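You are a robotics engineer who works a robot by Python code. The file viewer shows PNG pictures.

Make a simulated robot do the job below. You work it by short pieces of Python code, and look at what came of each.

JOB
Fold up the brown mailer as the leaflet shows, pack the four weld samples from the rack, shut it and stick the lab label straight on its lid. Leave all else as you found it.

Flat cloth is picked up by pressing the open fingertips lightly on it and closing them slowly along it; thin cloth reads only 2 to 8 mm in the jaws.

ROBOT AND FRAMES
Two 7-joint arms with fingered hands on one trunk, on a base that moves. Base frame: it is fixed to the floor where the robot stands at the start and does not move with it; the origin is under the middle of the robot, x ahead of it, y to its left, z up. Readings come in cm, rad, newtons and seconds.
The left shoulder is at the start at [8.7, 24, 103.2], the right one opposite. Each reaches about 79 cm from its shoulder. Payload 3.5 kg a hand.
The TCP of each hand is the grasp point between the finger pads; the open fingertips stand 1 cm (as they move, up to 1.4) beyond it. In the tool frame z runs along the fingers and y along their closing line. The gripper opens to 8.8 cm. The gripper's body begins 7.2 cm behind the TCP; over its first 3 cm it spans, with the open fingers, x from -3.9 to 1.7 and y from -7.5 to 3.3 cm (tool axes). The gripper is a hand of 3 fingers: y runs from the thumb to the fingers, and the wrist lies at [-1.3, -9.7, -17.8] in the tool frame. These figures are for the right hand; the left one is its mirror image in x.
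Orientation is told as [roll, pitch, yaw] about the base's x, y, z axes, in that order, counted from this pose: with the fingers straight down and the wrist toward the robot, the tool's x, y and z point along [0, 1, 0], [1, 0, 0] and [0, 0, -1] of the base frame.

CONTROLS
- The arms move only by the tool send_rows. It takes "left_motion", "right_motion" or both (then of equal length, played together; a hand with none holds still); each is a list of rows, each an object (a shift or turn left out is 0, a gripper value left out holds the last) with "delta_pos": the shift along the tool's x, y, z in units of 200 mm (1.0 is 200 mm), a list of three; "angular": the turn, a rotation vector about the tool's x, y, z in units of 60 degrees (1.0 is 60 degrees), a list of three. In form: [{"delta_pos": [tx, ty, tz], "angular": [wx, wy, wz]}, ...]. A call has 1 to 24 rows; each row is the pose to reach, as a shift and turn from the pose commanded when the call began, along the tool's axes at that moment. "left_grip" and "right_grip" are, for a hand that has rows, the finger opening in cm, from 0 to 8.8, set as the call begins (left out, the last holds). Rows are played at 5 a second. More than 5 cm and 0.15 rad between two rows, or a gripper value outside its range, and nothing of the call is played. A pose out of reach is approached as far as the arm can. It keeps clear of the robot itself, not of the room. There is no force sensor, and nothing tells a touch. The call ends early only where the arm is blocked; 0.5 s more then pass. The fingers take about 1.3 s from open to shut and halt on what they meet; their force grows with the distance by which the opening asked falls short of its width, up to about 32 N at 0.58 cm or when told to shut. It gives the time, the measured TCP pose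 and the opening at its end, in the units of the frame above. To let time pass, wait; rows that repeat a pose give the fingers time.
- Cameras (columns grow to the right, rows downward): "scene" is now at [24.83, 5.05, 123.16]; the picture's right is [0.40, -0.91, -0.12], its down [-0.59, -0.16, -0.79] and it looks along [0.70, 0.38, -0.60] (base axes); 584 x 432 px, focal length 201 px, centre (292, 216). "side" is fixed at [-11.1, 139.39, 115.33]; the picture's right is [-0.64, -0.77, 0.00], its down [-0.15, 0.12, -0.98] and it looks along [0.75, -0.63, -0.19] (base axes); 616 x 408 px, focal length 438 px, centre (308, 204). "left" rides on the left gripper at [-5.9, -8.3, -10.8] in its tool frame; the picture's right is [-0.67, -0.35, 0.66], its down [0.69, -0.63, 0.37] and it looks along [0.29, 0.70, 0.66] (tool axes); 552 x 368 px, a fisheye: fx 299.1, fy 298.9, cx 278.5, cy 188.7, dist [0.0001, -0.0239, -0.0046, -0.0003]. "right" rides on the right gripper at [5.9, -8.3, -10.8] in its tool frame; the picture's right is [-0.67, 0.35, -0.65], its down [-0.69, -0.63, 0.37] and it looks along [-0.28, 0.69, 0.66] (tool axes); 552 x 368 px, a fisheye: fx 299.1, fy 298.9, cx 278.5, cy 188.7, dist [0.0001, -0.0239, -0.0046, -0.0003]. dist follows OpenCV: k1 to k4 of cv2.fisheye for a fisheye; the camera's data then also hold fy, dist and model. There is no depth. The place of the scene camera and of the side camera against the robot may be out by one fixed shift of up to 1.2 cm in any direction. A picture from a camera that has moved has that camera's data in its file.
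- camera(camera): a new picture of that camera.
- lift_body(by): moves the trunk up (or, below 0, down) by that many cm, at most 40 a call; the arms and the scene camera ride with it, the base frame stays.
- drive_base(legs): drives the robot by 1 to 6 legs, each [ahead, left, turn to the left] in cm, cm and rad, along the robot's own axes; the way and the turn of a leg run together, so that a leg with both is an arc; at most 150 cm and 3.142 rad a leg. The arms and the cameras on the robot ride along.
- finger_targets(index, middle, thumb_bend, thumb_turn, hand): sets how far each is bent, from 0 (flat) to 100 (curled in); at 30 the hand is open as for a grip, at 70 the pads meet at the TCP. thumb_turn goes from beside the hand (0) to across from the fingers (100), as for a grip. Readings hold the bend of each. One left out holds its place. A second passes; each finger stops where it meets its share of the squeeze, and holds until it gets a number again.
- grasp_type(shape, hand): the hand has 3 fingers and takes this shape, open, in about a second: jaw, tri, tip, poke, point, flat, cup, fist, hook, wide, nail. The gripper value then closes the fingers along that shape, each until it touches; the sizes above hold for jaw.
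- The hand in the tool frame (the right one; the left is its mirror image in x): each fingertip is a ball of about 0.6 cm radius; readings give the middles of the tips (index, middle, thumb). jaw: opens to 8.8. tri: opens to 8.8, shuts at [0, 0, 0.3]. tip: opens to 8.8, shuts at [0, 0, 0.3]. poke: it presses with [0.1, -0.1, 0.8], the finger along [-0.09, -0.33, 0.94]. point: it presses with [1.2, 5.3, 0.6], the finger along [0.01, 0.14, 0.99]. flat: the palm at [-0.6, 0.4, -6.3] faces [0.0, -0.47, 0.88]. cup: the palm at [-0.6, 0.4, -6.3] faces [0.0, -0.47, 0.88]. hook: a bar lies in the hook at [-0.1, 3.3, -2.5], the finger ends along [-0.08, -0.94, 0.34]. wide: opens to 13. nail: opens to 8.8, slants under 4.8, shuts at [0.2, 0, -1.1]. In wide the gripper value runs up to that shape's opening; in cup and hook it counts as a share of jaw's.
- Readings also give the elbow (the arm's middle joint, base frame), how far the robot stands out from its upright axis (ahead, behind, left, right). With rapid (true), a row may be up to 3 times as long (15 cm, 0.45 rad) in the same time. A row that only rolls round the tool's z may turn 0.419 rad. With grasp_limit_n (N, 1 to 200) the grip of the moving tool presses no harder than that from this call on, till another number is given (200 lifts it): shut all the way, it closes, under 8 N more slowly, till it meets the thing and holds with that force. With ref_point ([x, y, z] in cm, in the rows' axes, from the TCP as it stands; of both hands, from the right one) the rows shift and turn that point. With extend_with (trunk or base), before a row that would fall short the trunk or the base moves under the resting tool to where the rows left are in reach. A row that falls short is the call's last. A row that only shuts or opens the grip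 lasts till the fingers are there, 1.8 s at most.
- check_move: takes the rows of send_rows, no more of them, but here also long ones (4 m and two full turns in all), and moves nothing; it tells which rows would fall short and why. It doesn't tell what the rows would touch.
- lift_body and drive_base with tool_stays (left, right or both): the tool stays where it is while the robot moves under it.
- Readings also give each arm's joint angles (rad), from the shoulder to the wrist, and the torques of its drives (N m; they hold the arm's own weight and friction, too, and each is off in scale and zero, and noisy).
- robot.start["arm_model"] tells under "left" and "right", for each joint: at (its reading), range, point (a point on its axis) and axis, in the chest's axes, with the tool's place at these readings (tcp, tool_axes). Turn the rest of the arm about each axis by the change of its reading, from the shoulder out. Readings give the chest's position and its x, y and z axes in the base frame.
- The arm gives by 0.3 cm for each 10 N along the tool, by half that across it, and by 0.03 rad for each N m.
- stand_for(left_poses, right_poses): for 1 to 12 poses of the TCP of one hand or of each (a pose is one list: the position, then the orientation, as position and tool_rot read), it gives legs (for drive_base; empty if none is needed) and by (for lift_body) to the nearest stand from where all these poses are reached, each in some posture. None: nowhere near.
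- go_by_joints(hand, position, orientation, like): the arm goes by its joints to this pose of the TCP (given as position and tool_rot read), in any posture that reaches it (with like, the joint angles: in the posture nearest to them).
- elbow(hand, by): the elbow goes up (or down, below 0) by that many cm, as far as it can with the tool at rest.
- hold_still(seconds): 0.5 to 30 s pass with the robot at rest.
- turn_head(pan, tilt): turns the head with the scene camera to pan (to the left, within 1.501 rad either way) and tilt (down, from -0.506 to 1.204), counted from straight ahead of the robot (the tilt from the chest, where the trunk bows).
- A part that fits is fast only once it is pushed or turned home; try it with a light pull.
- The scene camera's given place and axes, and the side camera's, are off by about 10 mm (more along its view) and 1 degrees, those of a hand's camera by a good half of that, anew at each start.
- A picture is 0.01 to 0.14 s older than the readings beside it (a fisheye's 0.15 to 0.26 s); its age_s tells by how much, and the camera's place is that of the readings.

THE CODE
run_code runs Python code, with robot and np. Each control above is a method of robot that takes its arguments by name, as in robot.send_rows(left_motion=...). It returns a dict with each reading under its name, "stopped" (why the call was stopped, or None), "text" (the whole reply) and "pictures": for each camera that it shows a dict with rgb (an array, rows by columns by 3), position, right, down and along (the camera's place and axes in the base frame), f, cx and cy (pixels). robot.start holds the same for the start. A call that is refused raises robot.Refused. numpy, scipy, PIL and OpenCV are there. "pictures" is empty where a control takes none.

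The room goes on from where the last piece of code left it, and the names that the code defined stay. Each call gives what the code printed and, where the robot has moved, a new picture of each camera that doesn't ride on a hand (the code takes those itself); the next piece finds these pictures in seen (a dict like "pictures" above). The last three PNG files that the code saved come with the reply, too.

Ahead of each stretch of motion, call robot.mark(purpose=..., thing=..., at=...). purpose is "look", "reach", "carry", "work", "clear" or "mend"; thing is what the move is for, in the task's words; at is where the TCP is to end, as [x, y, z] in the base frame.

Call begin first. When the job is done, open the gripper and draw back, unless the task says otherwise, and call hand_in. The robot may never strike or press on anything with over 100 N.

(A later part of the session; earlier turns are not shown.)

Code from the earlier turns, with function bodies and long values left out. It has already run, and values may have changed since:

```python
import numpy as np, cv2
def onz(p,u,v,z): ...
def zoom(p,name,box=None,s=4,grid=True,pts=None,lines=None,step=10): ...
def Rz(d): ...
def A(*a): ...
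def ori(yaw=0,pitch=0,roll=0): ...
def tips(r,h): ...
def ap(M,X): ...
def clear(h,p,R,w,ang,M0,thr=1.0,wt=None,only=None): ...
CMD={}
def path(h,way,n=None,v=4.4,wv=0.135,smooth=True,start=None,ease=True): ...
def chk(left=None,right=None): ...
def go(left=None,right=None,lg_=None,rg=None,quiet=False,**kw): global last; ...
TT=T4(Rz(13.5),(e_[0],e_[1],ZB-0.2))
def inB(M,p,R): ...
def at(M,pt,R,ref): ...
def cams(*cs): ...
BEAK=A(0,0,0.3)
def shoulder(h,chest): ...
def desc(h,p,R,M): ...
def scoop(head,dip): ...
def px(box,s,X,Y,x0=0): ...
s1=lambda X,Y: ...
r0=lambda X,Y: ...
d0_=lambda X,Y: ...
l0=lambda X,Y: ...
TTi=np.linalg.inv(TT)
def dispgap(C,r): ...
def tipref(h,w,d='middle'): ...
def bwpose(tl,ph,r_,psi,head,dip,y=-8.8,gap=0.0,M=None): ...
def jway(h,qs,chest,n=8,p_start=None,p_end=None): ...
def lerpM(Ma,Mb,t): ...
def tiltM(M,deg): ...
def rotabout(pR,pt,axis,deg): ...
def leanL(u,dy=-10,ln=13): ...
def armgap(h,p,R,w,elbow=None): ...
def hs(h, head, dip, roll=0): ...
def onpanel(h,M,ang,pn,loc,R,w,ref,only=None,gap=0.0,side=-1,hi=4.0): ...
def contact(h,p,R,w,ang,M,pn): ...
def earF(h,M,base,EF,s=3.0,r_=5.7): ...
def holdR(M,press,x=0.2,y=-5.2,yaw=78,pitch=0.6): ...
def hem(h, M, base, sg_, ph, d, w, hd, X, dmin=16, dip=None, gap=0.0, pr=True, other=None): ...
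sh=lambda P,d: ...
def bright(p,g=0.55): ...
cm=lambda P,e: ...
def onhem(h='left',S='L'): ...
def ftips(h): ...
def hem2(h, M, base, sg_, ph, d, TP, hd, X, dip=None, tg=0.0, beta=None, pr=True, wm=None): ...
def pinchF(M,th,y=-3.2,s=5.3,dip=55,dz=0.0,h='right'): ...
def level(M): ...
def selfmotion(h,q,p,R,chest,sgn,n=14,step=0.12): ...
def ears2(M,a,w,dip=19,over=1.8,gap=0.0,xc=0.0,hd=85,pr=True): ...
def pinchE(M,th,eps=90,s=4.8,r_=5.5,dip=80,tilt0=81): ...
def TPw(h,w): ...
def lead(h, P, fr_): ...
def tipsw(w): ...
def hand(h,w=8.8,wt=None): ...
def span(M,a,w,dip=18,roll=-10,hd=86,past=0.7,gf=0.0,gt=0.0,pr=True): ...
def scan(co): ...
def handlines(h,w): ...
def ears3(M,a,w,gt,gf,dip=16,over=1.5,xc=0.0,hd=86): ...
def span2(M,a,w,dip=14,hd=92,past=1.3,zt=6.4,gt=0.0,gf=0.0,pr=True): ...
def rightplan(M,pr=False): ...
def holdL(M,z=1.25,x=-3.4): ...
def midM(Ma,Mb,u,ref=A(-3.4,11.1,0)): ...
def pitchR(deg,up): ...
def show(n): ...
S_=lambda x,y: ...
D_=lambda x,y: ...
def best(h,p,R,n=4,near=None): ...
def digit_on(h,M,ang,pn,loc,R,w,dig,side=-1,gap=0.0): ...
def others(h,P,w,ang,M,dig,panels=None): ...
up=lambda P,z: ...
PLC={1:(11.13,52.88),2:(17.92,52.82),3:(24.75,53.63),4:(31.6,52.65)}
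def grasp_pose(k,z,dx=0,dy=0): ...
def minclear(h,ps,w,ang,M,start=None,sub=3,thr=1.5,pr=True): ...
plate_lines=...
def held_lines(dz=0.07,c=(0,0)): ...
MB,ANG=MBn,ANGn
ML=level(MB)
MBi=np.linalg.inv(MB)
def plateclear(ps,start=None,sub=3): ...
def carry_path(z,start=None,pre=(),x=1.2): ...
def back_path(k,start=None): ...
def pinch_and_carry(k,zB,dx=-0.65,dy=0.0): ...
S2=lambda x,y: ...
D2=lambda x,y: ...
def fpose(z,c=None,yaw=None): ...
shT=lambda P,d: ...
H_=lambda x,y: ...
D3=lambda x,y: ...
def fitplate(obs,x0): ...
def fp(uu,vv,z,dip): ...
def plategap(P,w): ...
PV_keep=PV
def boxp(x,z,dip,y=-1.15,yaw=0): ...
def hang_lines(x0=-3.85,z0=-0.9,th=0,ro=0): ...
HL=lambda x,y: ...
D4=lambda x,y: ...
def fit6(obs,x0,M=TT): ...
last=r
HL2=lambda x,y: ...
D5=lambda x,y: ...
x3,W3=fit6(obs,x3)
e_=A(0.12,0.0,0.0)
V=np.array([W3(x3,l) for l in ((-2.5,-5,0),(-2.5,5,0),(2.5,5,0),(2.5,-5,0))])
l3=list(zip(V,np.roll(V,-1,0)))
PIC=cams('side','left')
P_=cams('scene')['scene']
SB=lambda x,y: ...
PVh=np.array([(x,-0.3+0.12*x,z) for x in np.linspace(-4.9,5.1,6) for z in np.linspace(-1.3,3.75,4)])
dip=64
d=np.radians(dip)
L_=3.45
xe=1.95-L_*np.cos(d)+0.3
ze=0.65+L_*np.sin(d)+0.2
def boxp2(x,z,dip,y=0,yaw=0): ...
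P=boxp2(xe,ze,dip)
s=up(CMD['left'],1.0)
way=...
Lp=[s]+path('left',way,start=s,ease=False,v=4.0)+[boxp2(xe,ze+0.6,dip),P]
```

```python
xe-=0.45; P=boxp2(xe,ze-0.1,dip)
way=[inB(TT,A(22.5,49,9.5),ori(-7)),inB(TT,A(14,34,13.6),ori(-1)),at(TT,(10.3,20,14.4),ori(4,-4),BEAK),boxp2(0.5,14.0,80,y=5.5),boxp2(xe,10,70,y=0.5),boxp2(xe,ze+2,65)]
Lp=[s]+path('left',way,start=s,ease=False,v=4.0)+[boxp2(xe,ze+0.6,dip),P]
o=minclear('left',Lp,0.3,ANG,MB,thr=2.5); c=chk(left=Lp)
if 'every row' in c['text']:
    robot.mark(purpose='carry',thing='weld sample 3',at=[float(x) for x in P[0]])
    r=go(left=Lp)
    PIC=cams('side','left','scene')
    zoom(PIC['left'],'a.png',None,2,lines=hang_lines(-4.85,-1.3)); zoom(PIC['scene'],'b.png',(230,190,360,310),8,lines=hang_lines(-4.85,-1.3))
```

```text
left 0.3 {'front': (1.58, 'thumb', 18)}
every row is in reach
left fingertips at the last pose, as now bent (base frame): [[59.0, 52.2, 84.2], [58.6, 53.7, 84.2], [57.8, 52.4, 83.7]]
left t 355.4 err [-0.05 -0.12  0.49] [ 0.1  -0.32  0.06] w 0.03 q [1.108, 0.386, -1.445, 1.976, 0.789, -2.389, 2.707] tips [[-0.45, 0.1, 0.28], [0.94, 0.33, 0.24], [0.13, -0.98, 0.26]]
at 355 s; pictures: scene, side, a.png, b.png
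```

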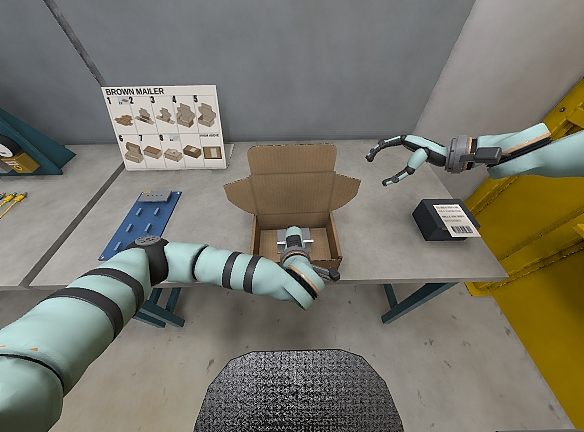

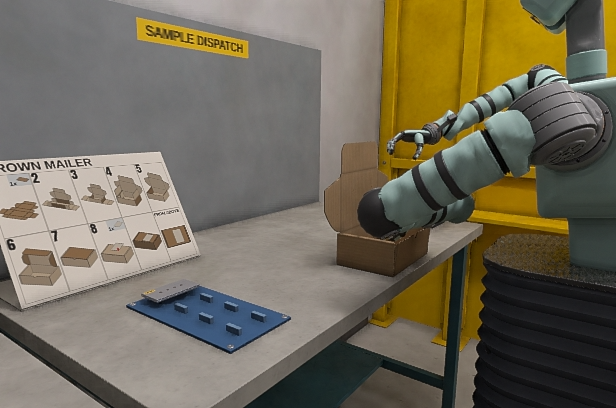

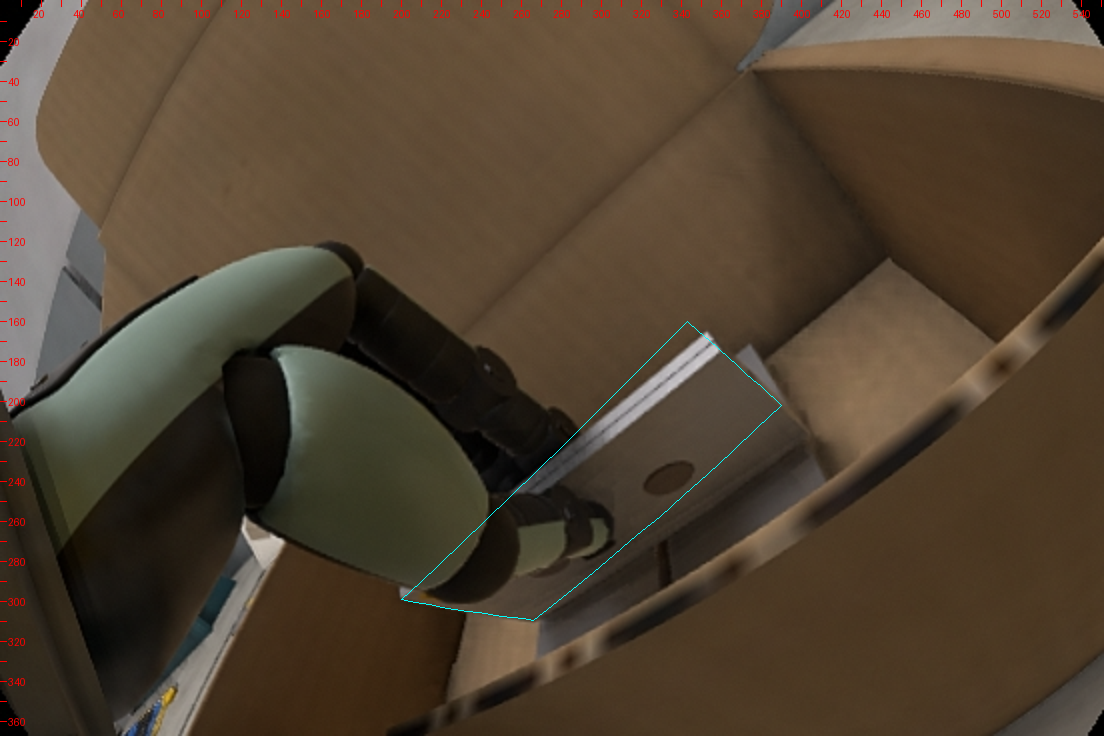

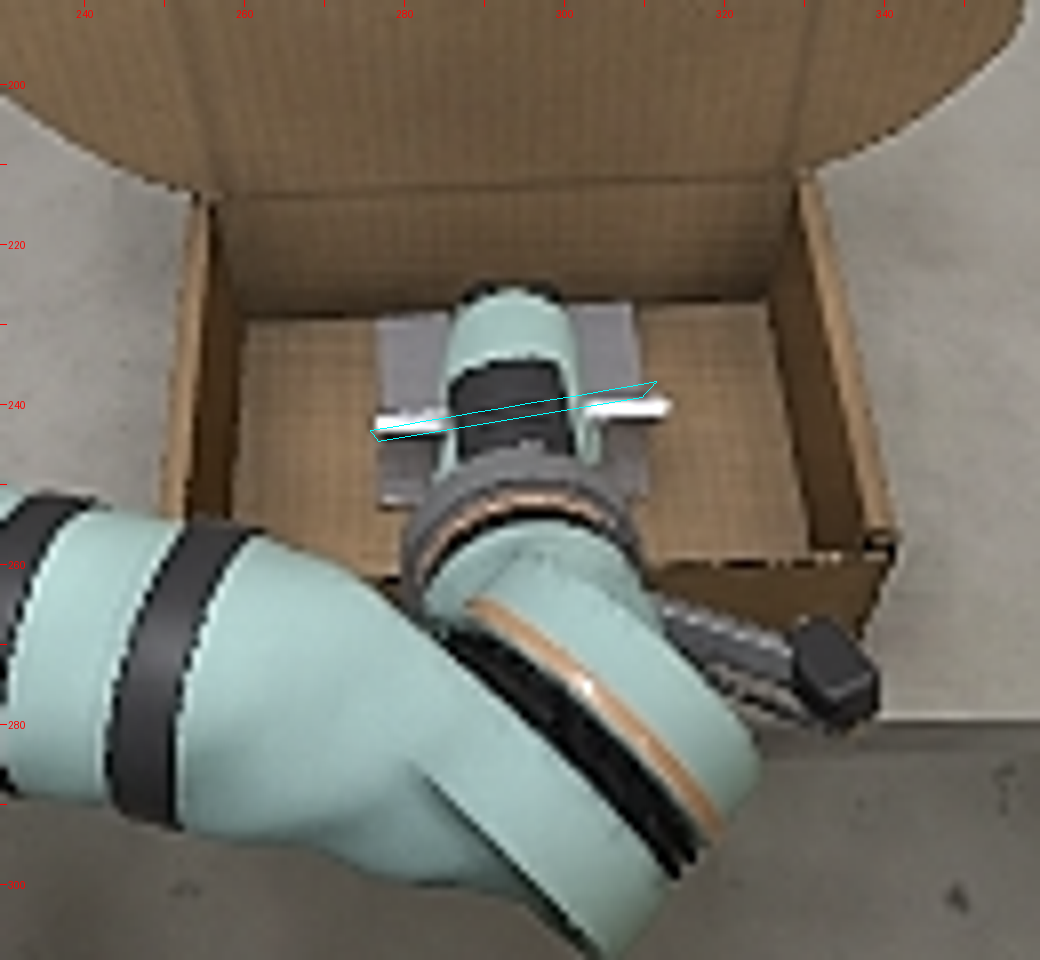

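```python
robot.mark(purpose='clear',thing='weld sample 3',at=[float(x) for x in CMD['left'][0]])
r=go(left=[CMD['left']],lg_=7.2,grasp_limit_n=200)
PIC=cams('left','scene'); print(ftips('left'))
zoom(PIC['left'],'a.png',None,2); zoom(PIC['scene'],'b.png',(230,190,360,310),8)
```

```text
left t 357.8 err [0.09 0.04 0.03] [ 0.06  0.04 -0.01] w 7.28 q [1.108, 0.393, -1.452, 1.974, 0.782, -2.374, 2.705] tips [[-0.51, 4.13, 0.33], [0.98, 4.21, 0.32], [0.0, -4.26, 0.24]]
[[-0.49  4.19  0.24]
 [ 0.96  4.35  0.23]
 [ 0.06 -4.15  0.29]]
at 358 s; pictures: scene, side, a.png, b.png
```

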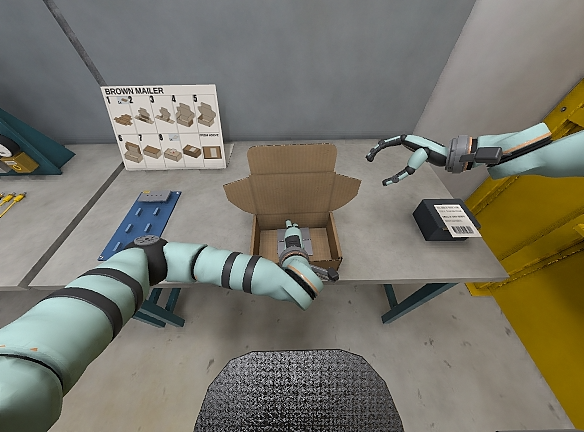

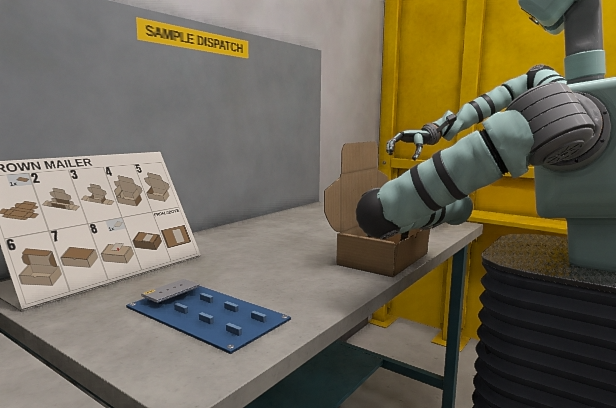

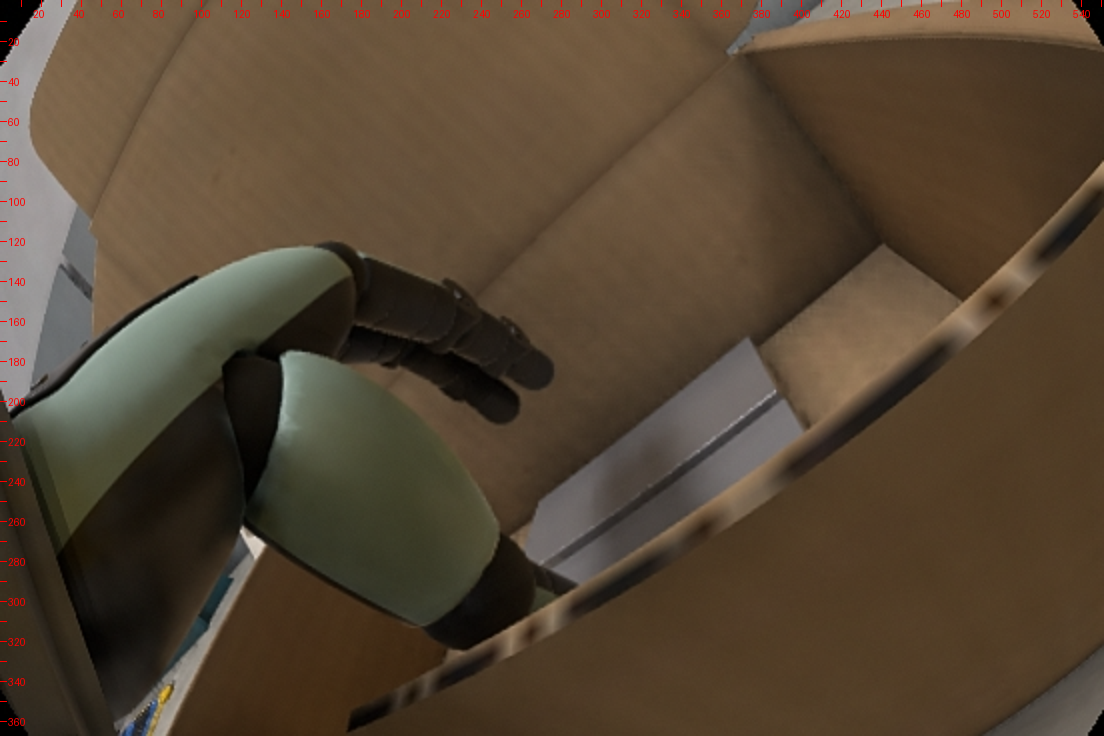

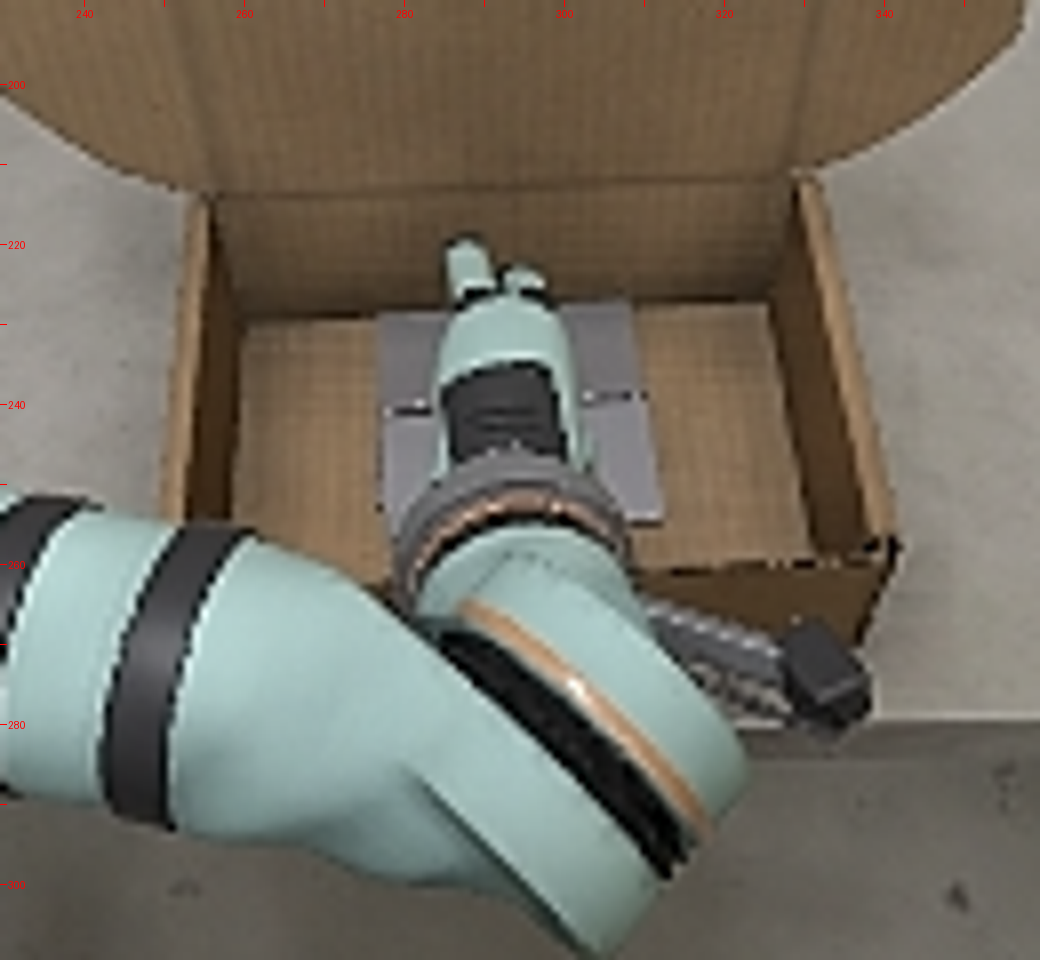

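```python
eL=A(0.1,0.08,0.13); k=4; c=PLC[4]
s=sh(CMD['left'],(0.1,0,1.5))
way=[boxp(0.5,8.5,72,y=0.3,yaw=3),boxp(0.2,11.3,82,y=5,yaw=1),inB(TT,A(9.5,19,12),ori(1,-4)),inB(TT,A(15,33,11),ori(0.5)),inB(TT,A(c[0]-3.4,c[1]-4,8),ori(0)),cm(grasp_pose(k,5.0,0),eL)]
Lp=[s]+path('left',way,start=s,ease=False)+[cm(grasp_pose(k,3.6,0),eL)]
print(len(Lp)); o=minclear('left',Lp[:4],7.2,ANG,MB,thr=2.0); o=minclear('left',Lp,5.6,ANG,MB,thr=2.0); c_=chk(left=Lp)
if 'every row' in c_['text'] and all(v_[0]>0.8 for v_ in o.values()):
    robot.mark(purpose='reach',thing='weld sample 4',at=[float(x) for x in grasp_pose(k,2.25,0)[0]])
    r=go(left=Lp,lg_=5.3); print(ap(TTi,tips(last,'left')).round(2))
    PIC=cams('scene','side','left'); ln=plate_lines(4,z=2.25)+plate_lines(4,z=1.75)
    zoom(PIC['left'],'a.png',(200,100,460,368),4.5,lines=ln,pts=tips(last,'left')); zoom(PIC['side'],'b.png',(120,250,220,320),12,lines=ln,pts=tips(last,'left')); zoom(PIC['scene'],'c.png',(230,190,360,290),8,lines=plate_lines(1,(1.2,0),0.7,0,ML))
```

```text
17
left 7.2 {'base': (1.94, 'thumb', 0), 'front': (1.71, 'thumb', 0)}
left 5.6 {'front': (1.75, 'thumb', 0)}
every row is in reach
left fingertips at the last pose, as now bent (base frame): [[72.5, 106.0, 83.4], [72.3, 107.4, 83.4], [64.2, 104.6, 83.4]]
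left t 361.8 err [-0.1   0.18  0.27] [0.21 0.11 0.02] w 5.49 q [1.031, 0.897, -0.546, 0.625, 1.508, -1.0, 0.005] tips [[-0.5, 3.15, 0.42], [0.85, 3.21, 0.31], [-0.04, -3.28, 0.28]]
[[34.58 52.29  3.31]
 [34.64 53.64  3.43]
 [28.15 52.75  3.46]]
at 362 s; pictures: scene, side, a.png, b.png, c.png
```

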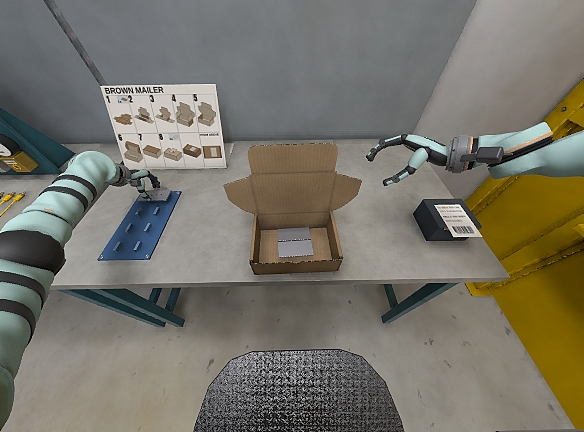

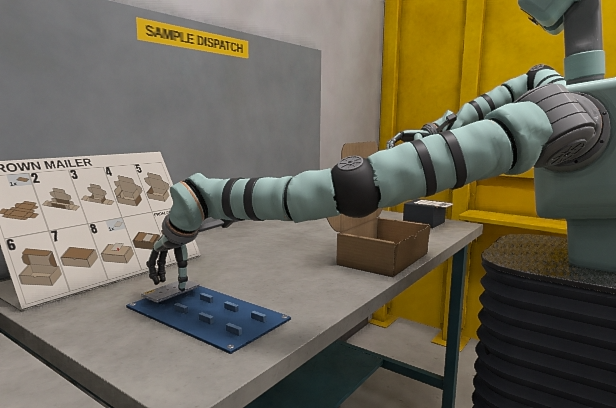

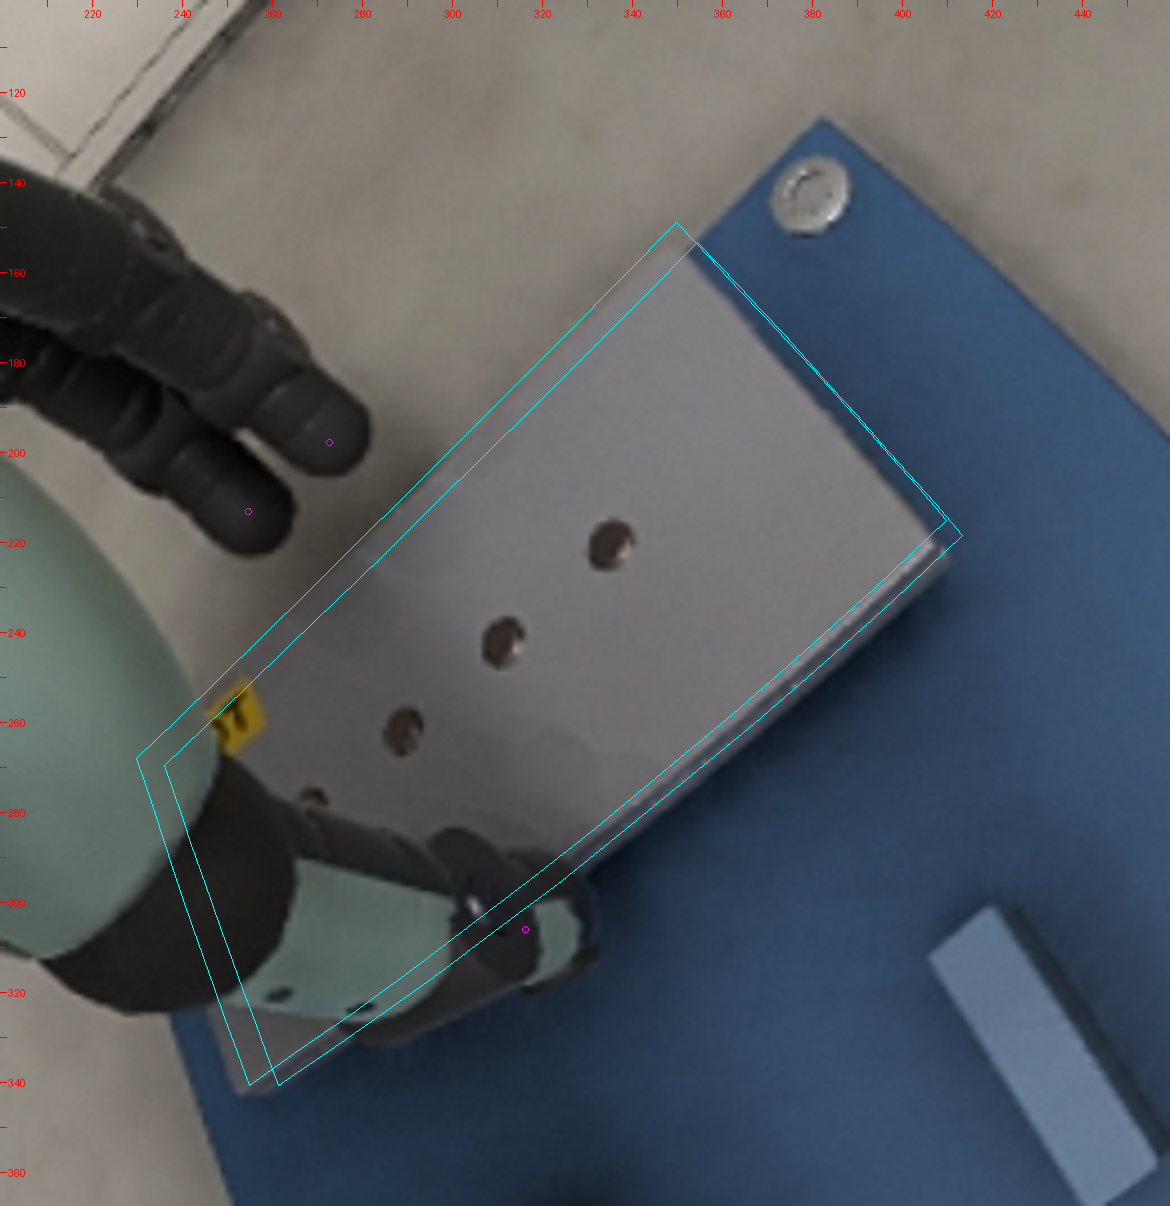

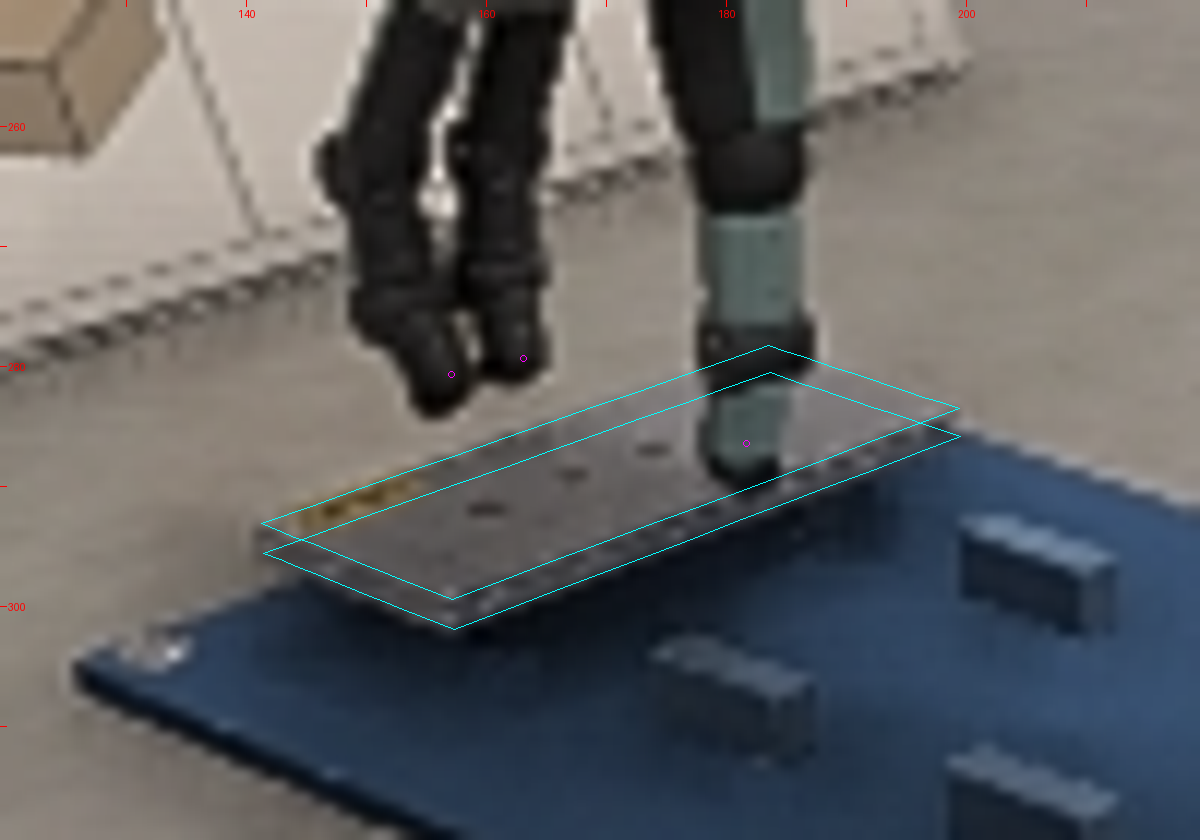

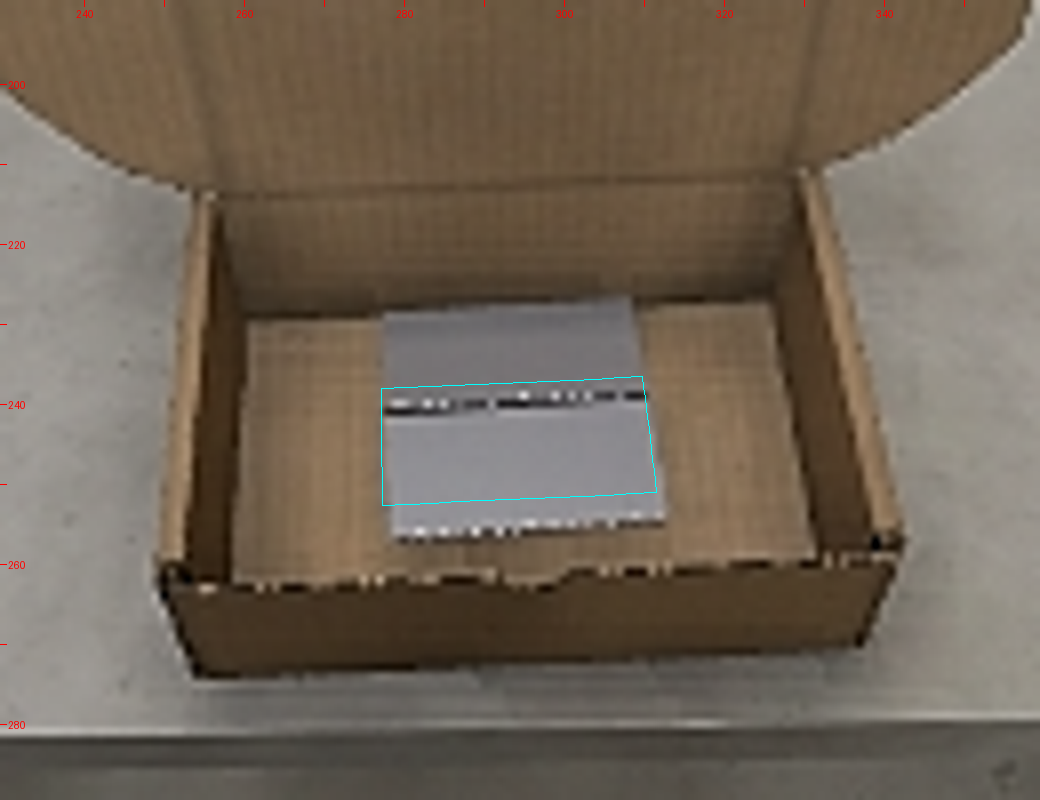

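```python
S0=CMD['left']
Lp=[shT(S0,d) for d in ((0.12,0.1,-0.9),(0.12,0.1,-1.36))]
robot.mark(purpose='reach',thing='weld sample 4',at=[float(x) for x in Lp[-1][0]])
r=go(left=Lp); t=ap(TTi,tips(last,'left')); print(t.round(2))
dz=float(np.clip(2.0-t[:,2].mean(),-0.15,0.15)); print(dz)
r=go(left=[up(CMD['left'],dz if abs(dz)>0.08 else 0)],lg_=4.0,grasp_limit_n=14); print(ap(TTi,tips(last,'left')).round(2),last['left_bend'])
PIC=cams('side','left'); print(ftips('left'))
PLC[4]=(31.55,52.9); ln=plate_lines(4,z=2.2)
zoom(PIC['left'],'a.png',(200,100,460,368),4.5,lines=ln,pts=tips(last,'left')); zoom(PIC['side'],'b.png',(120,250,220,320),12,lines=ln,pts=tips(last,'left'))
```

```text
left t 363.6 err [0.   0.1  0.18] [0.21 0.11 0.02] w 5.27 q [1.044, 0.86, -0.539, 0.552, 1.506, -0.967, -0.059] tips [[-0.5, 3.15, 0.42], [0.85, 3.21, 0.31], [0.07, -3.28, 0.21]]
[[34.78 52.3   1.86]
 [34.84 53.65  1.98]
 [28.35 52.86  2.08]]
0.02379733827349173
left t 364.7 err [0.02 0.07 0.14] [0.21 0.11 0.02] w 4.47 q [1.044, 0.86, -0.539, 0.552, 1.506, -0.967, -0.058] tips [[-0.51, 2.7, 0.28], [0.83, 2.63, 0.26], [0.0, -3.08, 0.24]]
[[34.34 52.25  1.97]
 [34.27 53.59  1.99]
 [28.56 52.76  2.01]] [51.0, 51.0, 49.0, 100.0]
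[[-0.52  2.84  0.16]
 [ 0.94  2.78  0.16]
 [ 0.06 -2.99  0.16]]
at 365 s; pictures: scene, side, a.png, b.png
```

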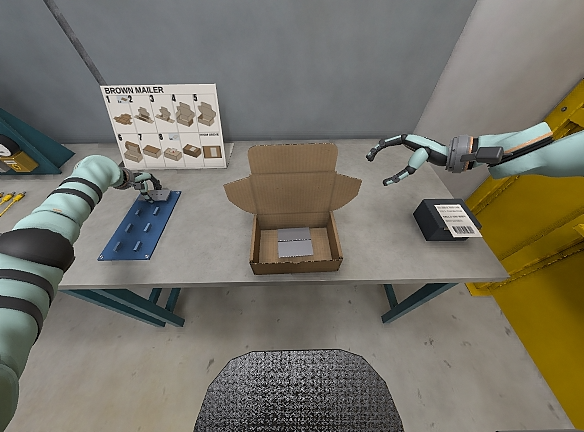

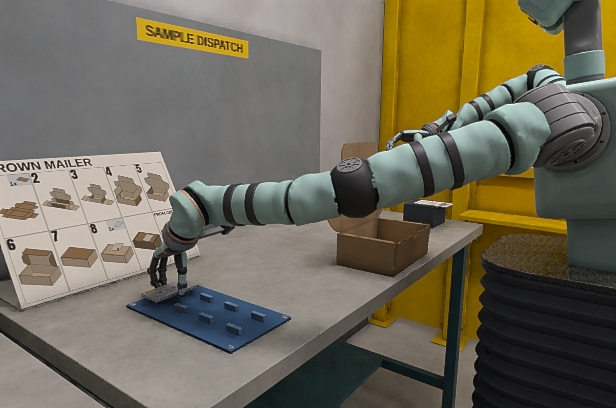

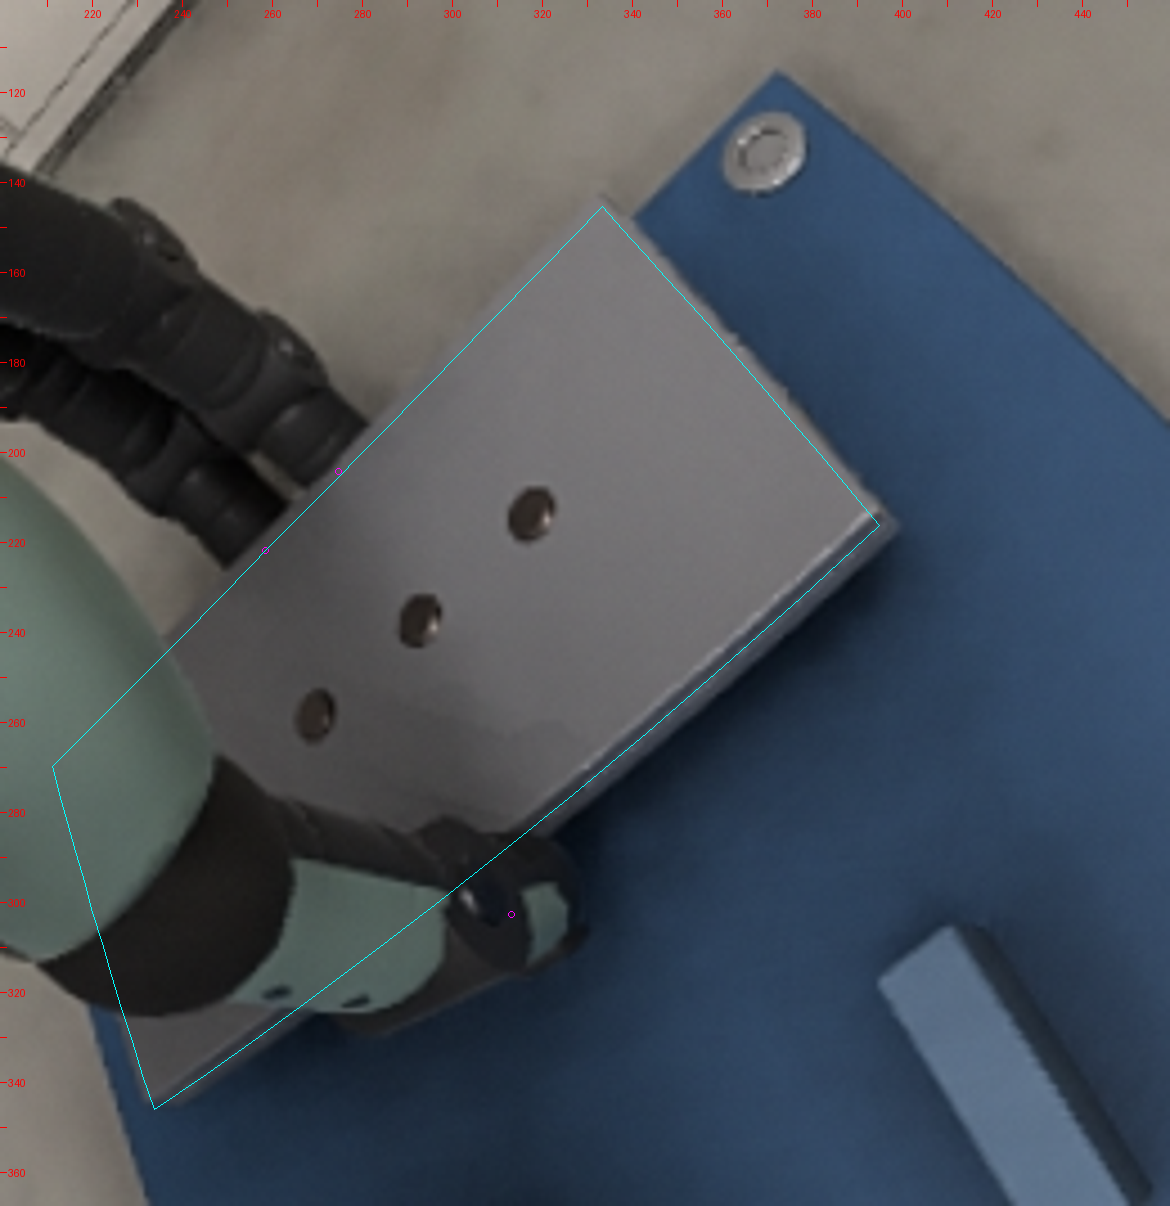

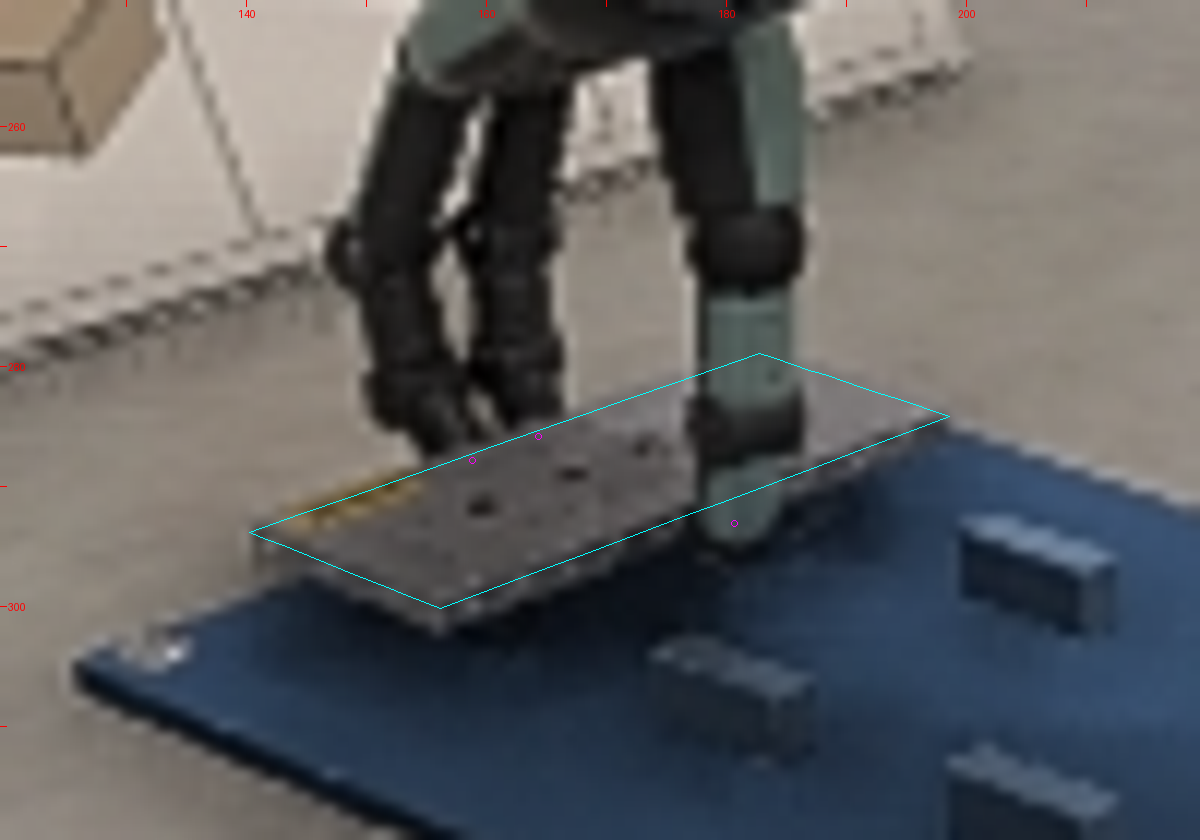

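```python
G=CMD['left']
robot.mark(purpose='carry',thing='weld sample 4',at=[float(x) for x in ap(MB,A(0.8,0,2))])
r=go(left=[shT(G,(0,0,0.5)),shT(G,(-0.4,0,1.3)),shT(G,(-1.5,-0.4,2.2))])
PIC=cams('side','left'); print(ftips('left'),last['left_bend'])
zoom(PIC['left'],'a.png',(200,100,460,368),4.5,lines=held_lines(-0.07,(0.05,-0.05))); zoom(PIC['side'],'b.png',(120,240,230,320),11,lines=held_lines(-0.07,(0.05,-0.05)))
```

```text
left t 365.9 err [0.15 0.07 0.15] [0.18 0.22 0.02] w 4.4 q [0.949, 0.972, -0.545, 0.827, 1.485, -1.033, 0.15] tips [[-0.38, 2.66, 0.4], [0.83, 2.63, 0.26], [0.0, -3.08, 0.24]]
[[-0.35  2.74  0.16]
 [ 0.96  2.85  0.16]
 [ 0.01 -3.04  0.16]] [51.0, 51.0, 49.0, 100.0]
at 366 s; pictures: scene, side, a.png, b.png
```

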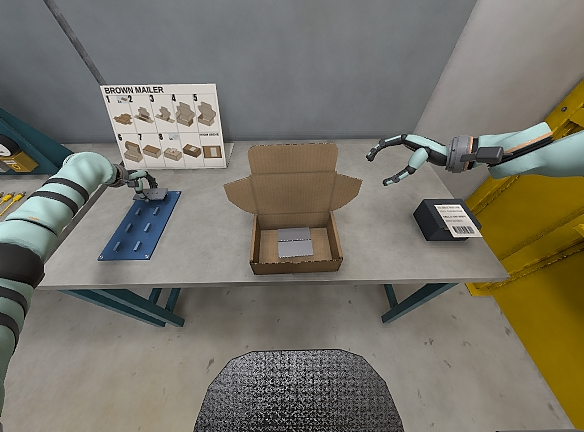

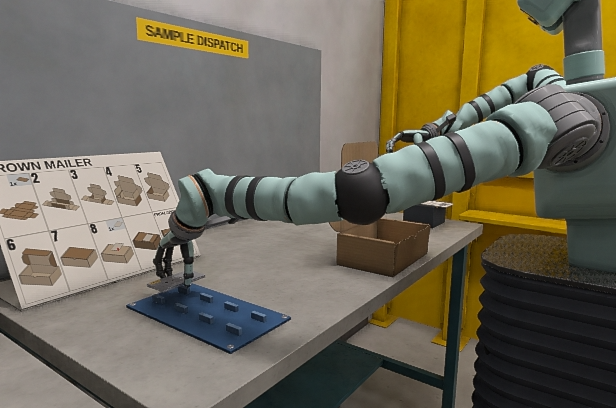

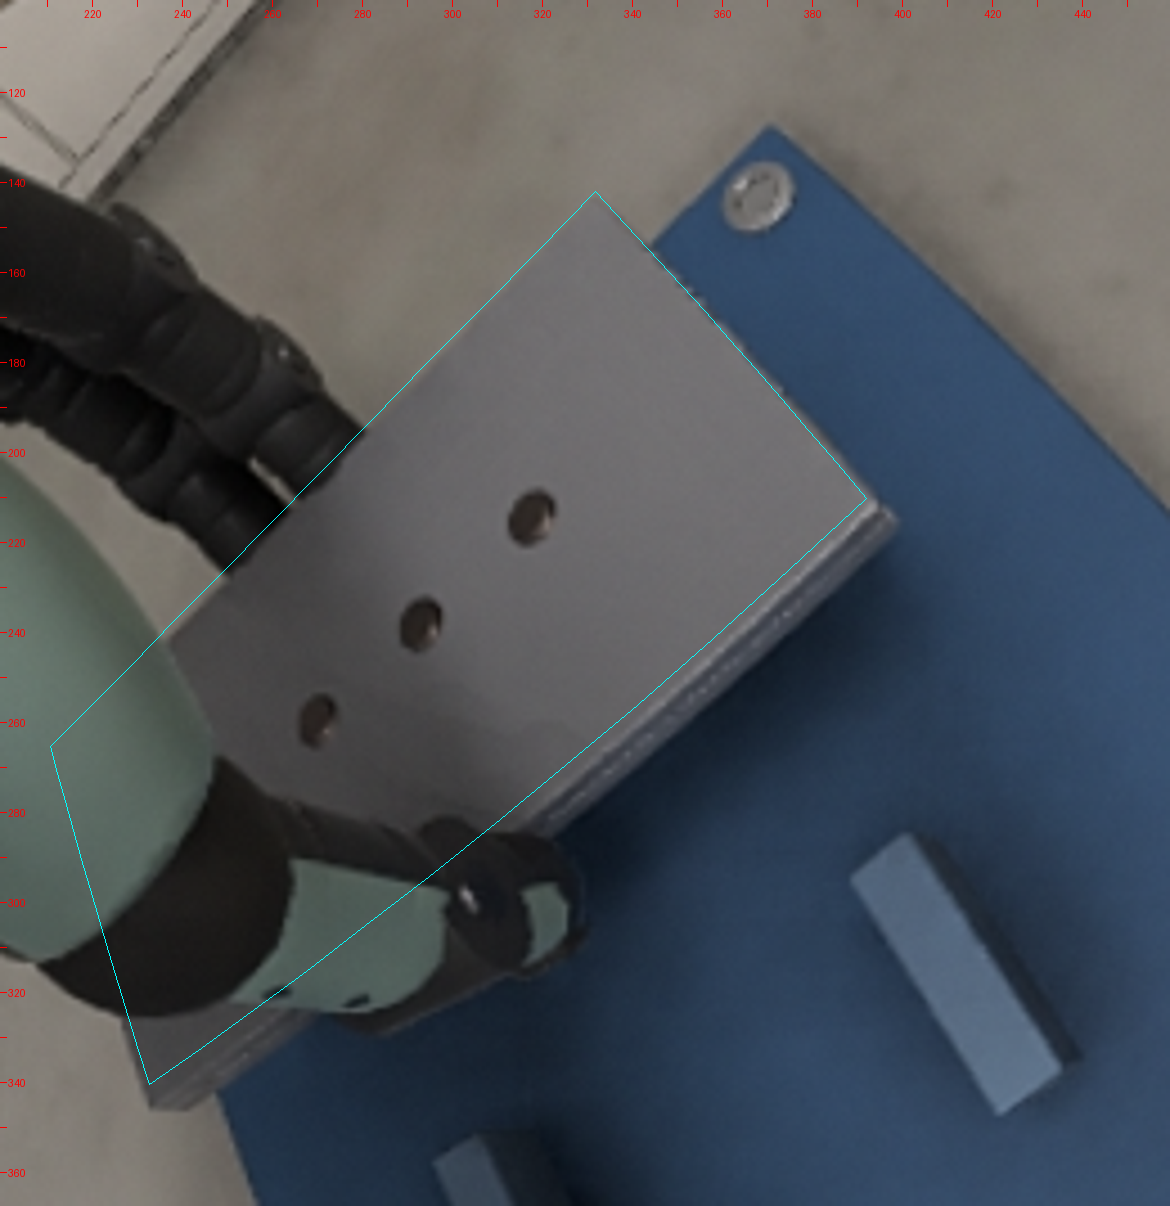

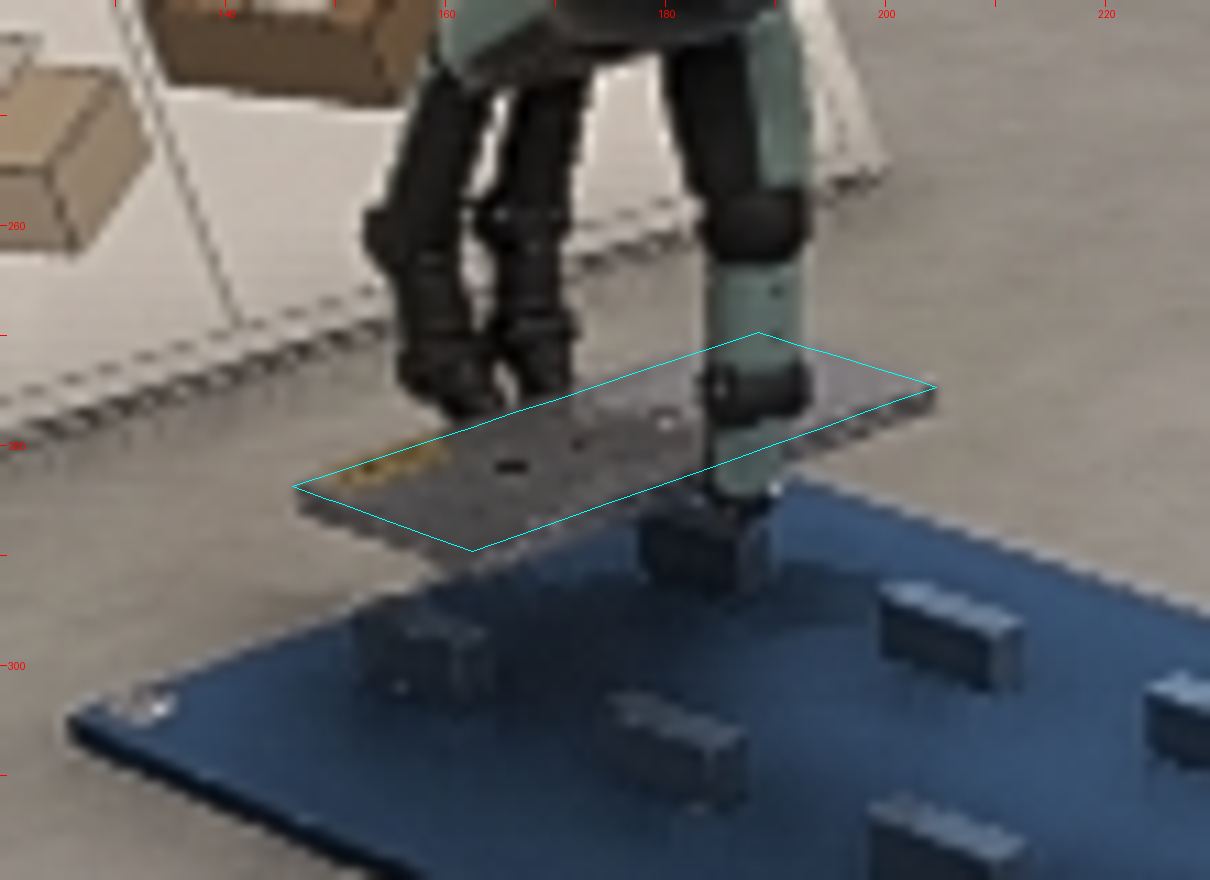

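```python
zB=2.35; x=0.8
way=[inB(TT,A(24,46,7.0),ori(0)),inB(TT,A(14.5,33,10.6),ori(0.5)),inB(TT,A(9.6,20,11.8),ori(1)),inB(ML,A(0.1,4.5,11.2),ori(0)),inB(ML,A(x-0.2,0.3,8),ori(0)),inB(ML,A(x,0,zB+2),ori(0))]
Lp=path('left',way,ease=True,v=4.2)+[inB(ML,A(x,0,zB+0.6),ori(0)),inB(ML,A(x,0,zB),ori(0))]
print(len(Lp)); o=minclear('left',Lp,4.6,ANG,MB,thr=2.5); plateclear(Lp); c=chk(left=Lp)
if 'every row' in c['text'] and all(v_[0]>1 for v_ in o.values()):
    robot.mark(purpose='carry',thing='weld sample 4',at=[float(x_) for x_ in Lp[-1][0]])
    r=go(left=Lp); print(ap(TTi,tips(last,'left')).round(2))
    PIC=cams('side','left','scene')
    zoom(PIC['left'],'a.png',None,2.4,lines=held_lines(-0.07,(0.05,-0.05)))
```

```text
18
left 4.6 {'lid': (2.1, 'middle', 15), 'back': (2.03, 'middle', 17), 'base': (1.37, 'middle', 17), 'table': (1.57, 'middle', 17)}
plate {'base': (1.7, 17)}
every row is in reach
left fingertips at the last pose, as now bent (base frame): [[61.9, 53.1, 82.3], [61.6, 54.4, 82.3], [56.2, 52.0, 82.3]]
left t 370.7 err [0.16 0.16 0.2 ] [-0.06 -0.01 -0.06] w 4.29 q [1.091, 0.449, -1.19, 1.885, 1.065, -2.03, 2.19] tips [[-0.49, 2.65, 0.26], [1.03, 2.7, 0.41], [0.0, -3.08, 0.24]]
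[[13.1   3.11  2.39]
 [13.11  4.63  2.24]
 [ 7.36  3.45  2.41]]
at 371 s; pictures: scene, side, a.png
```

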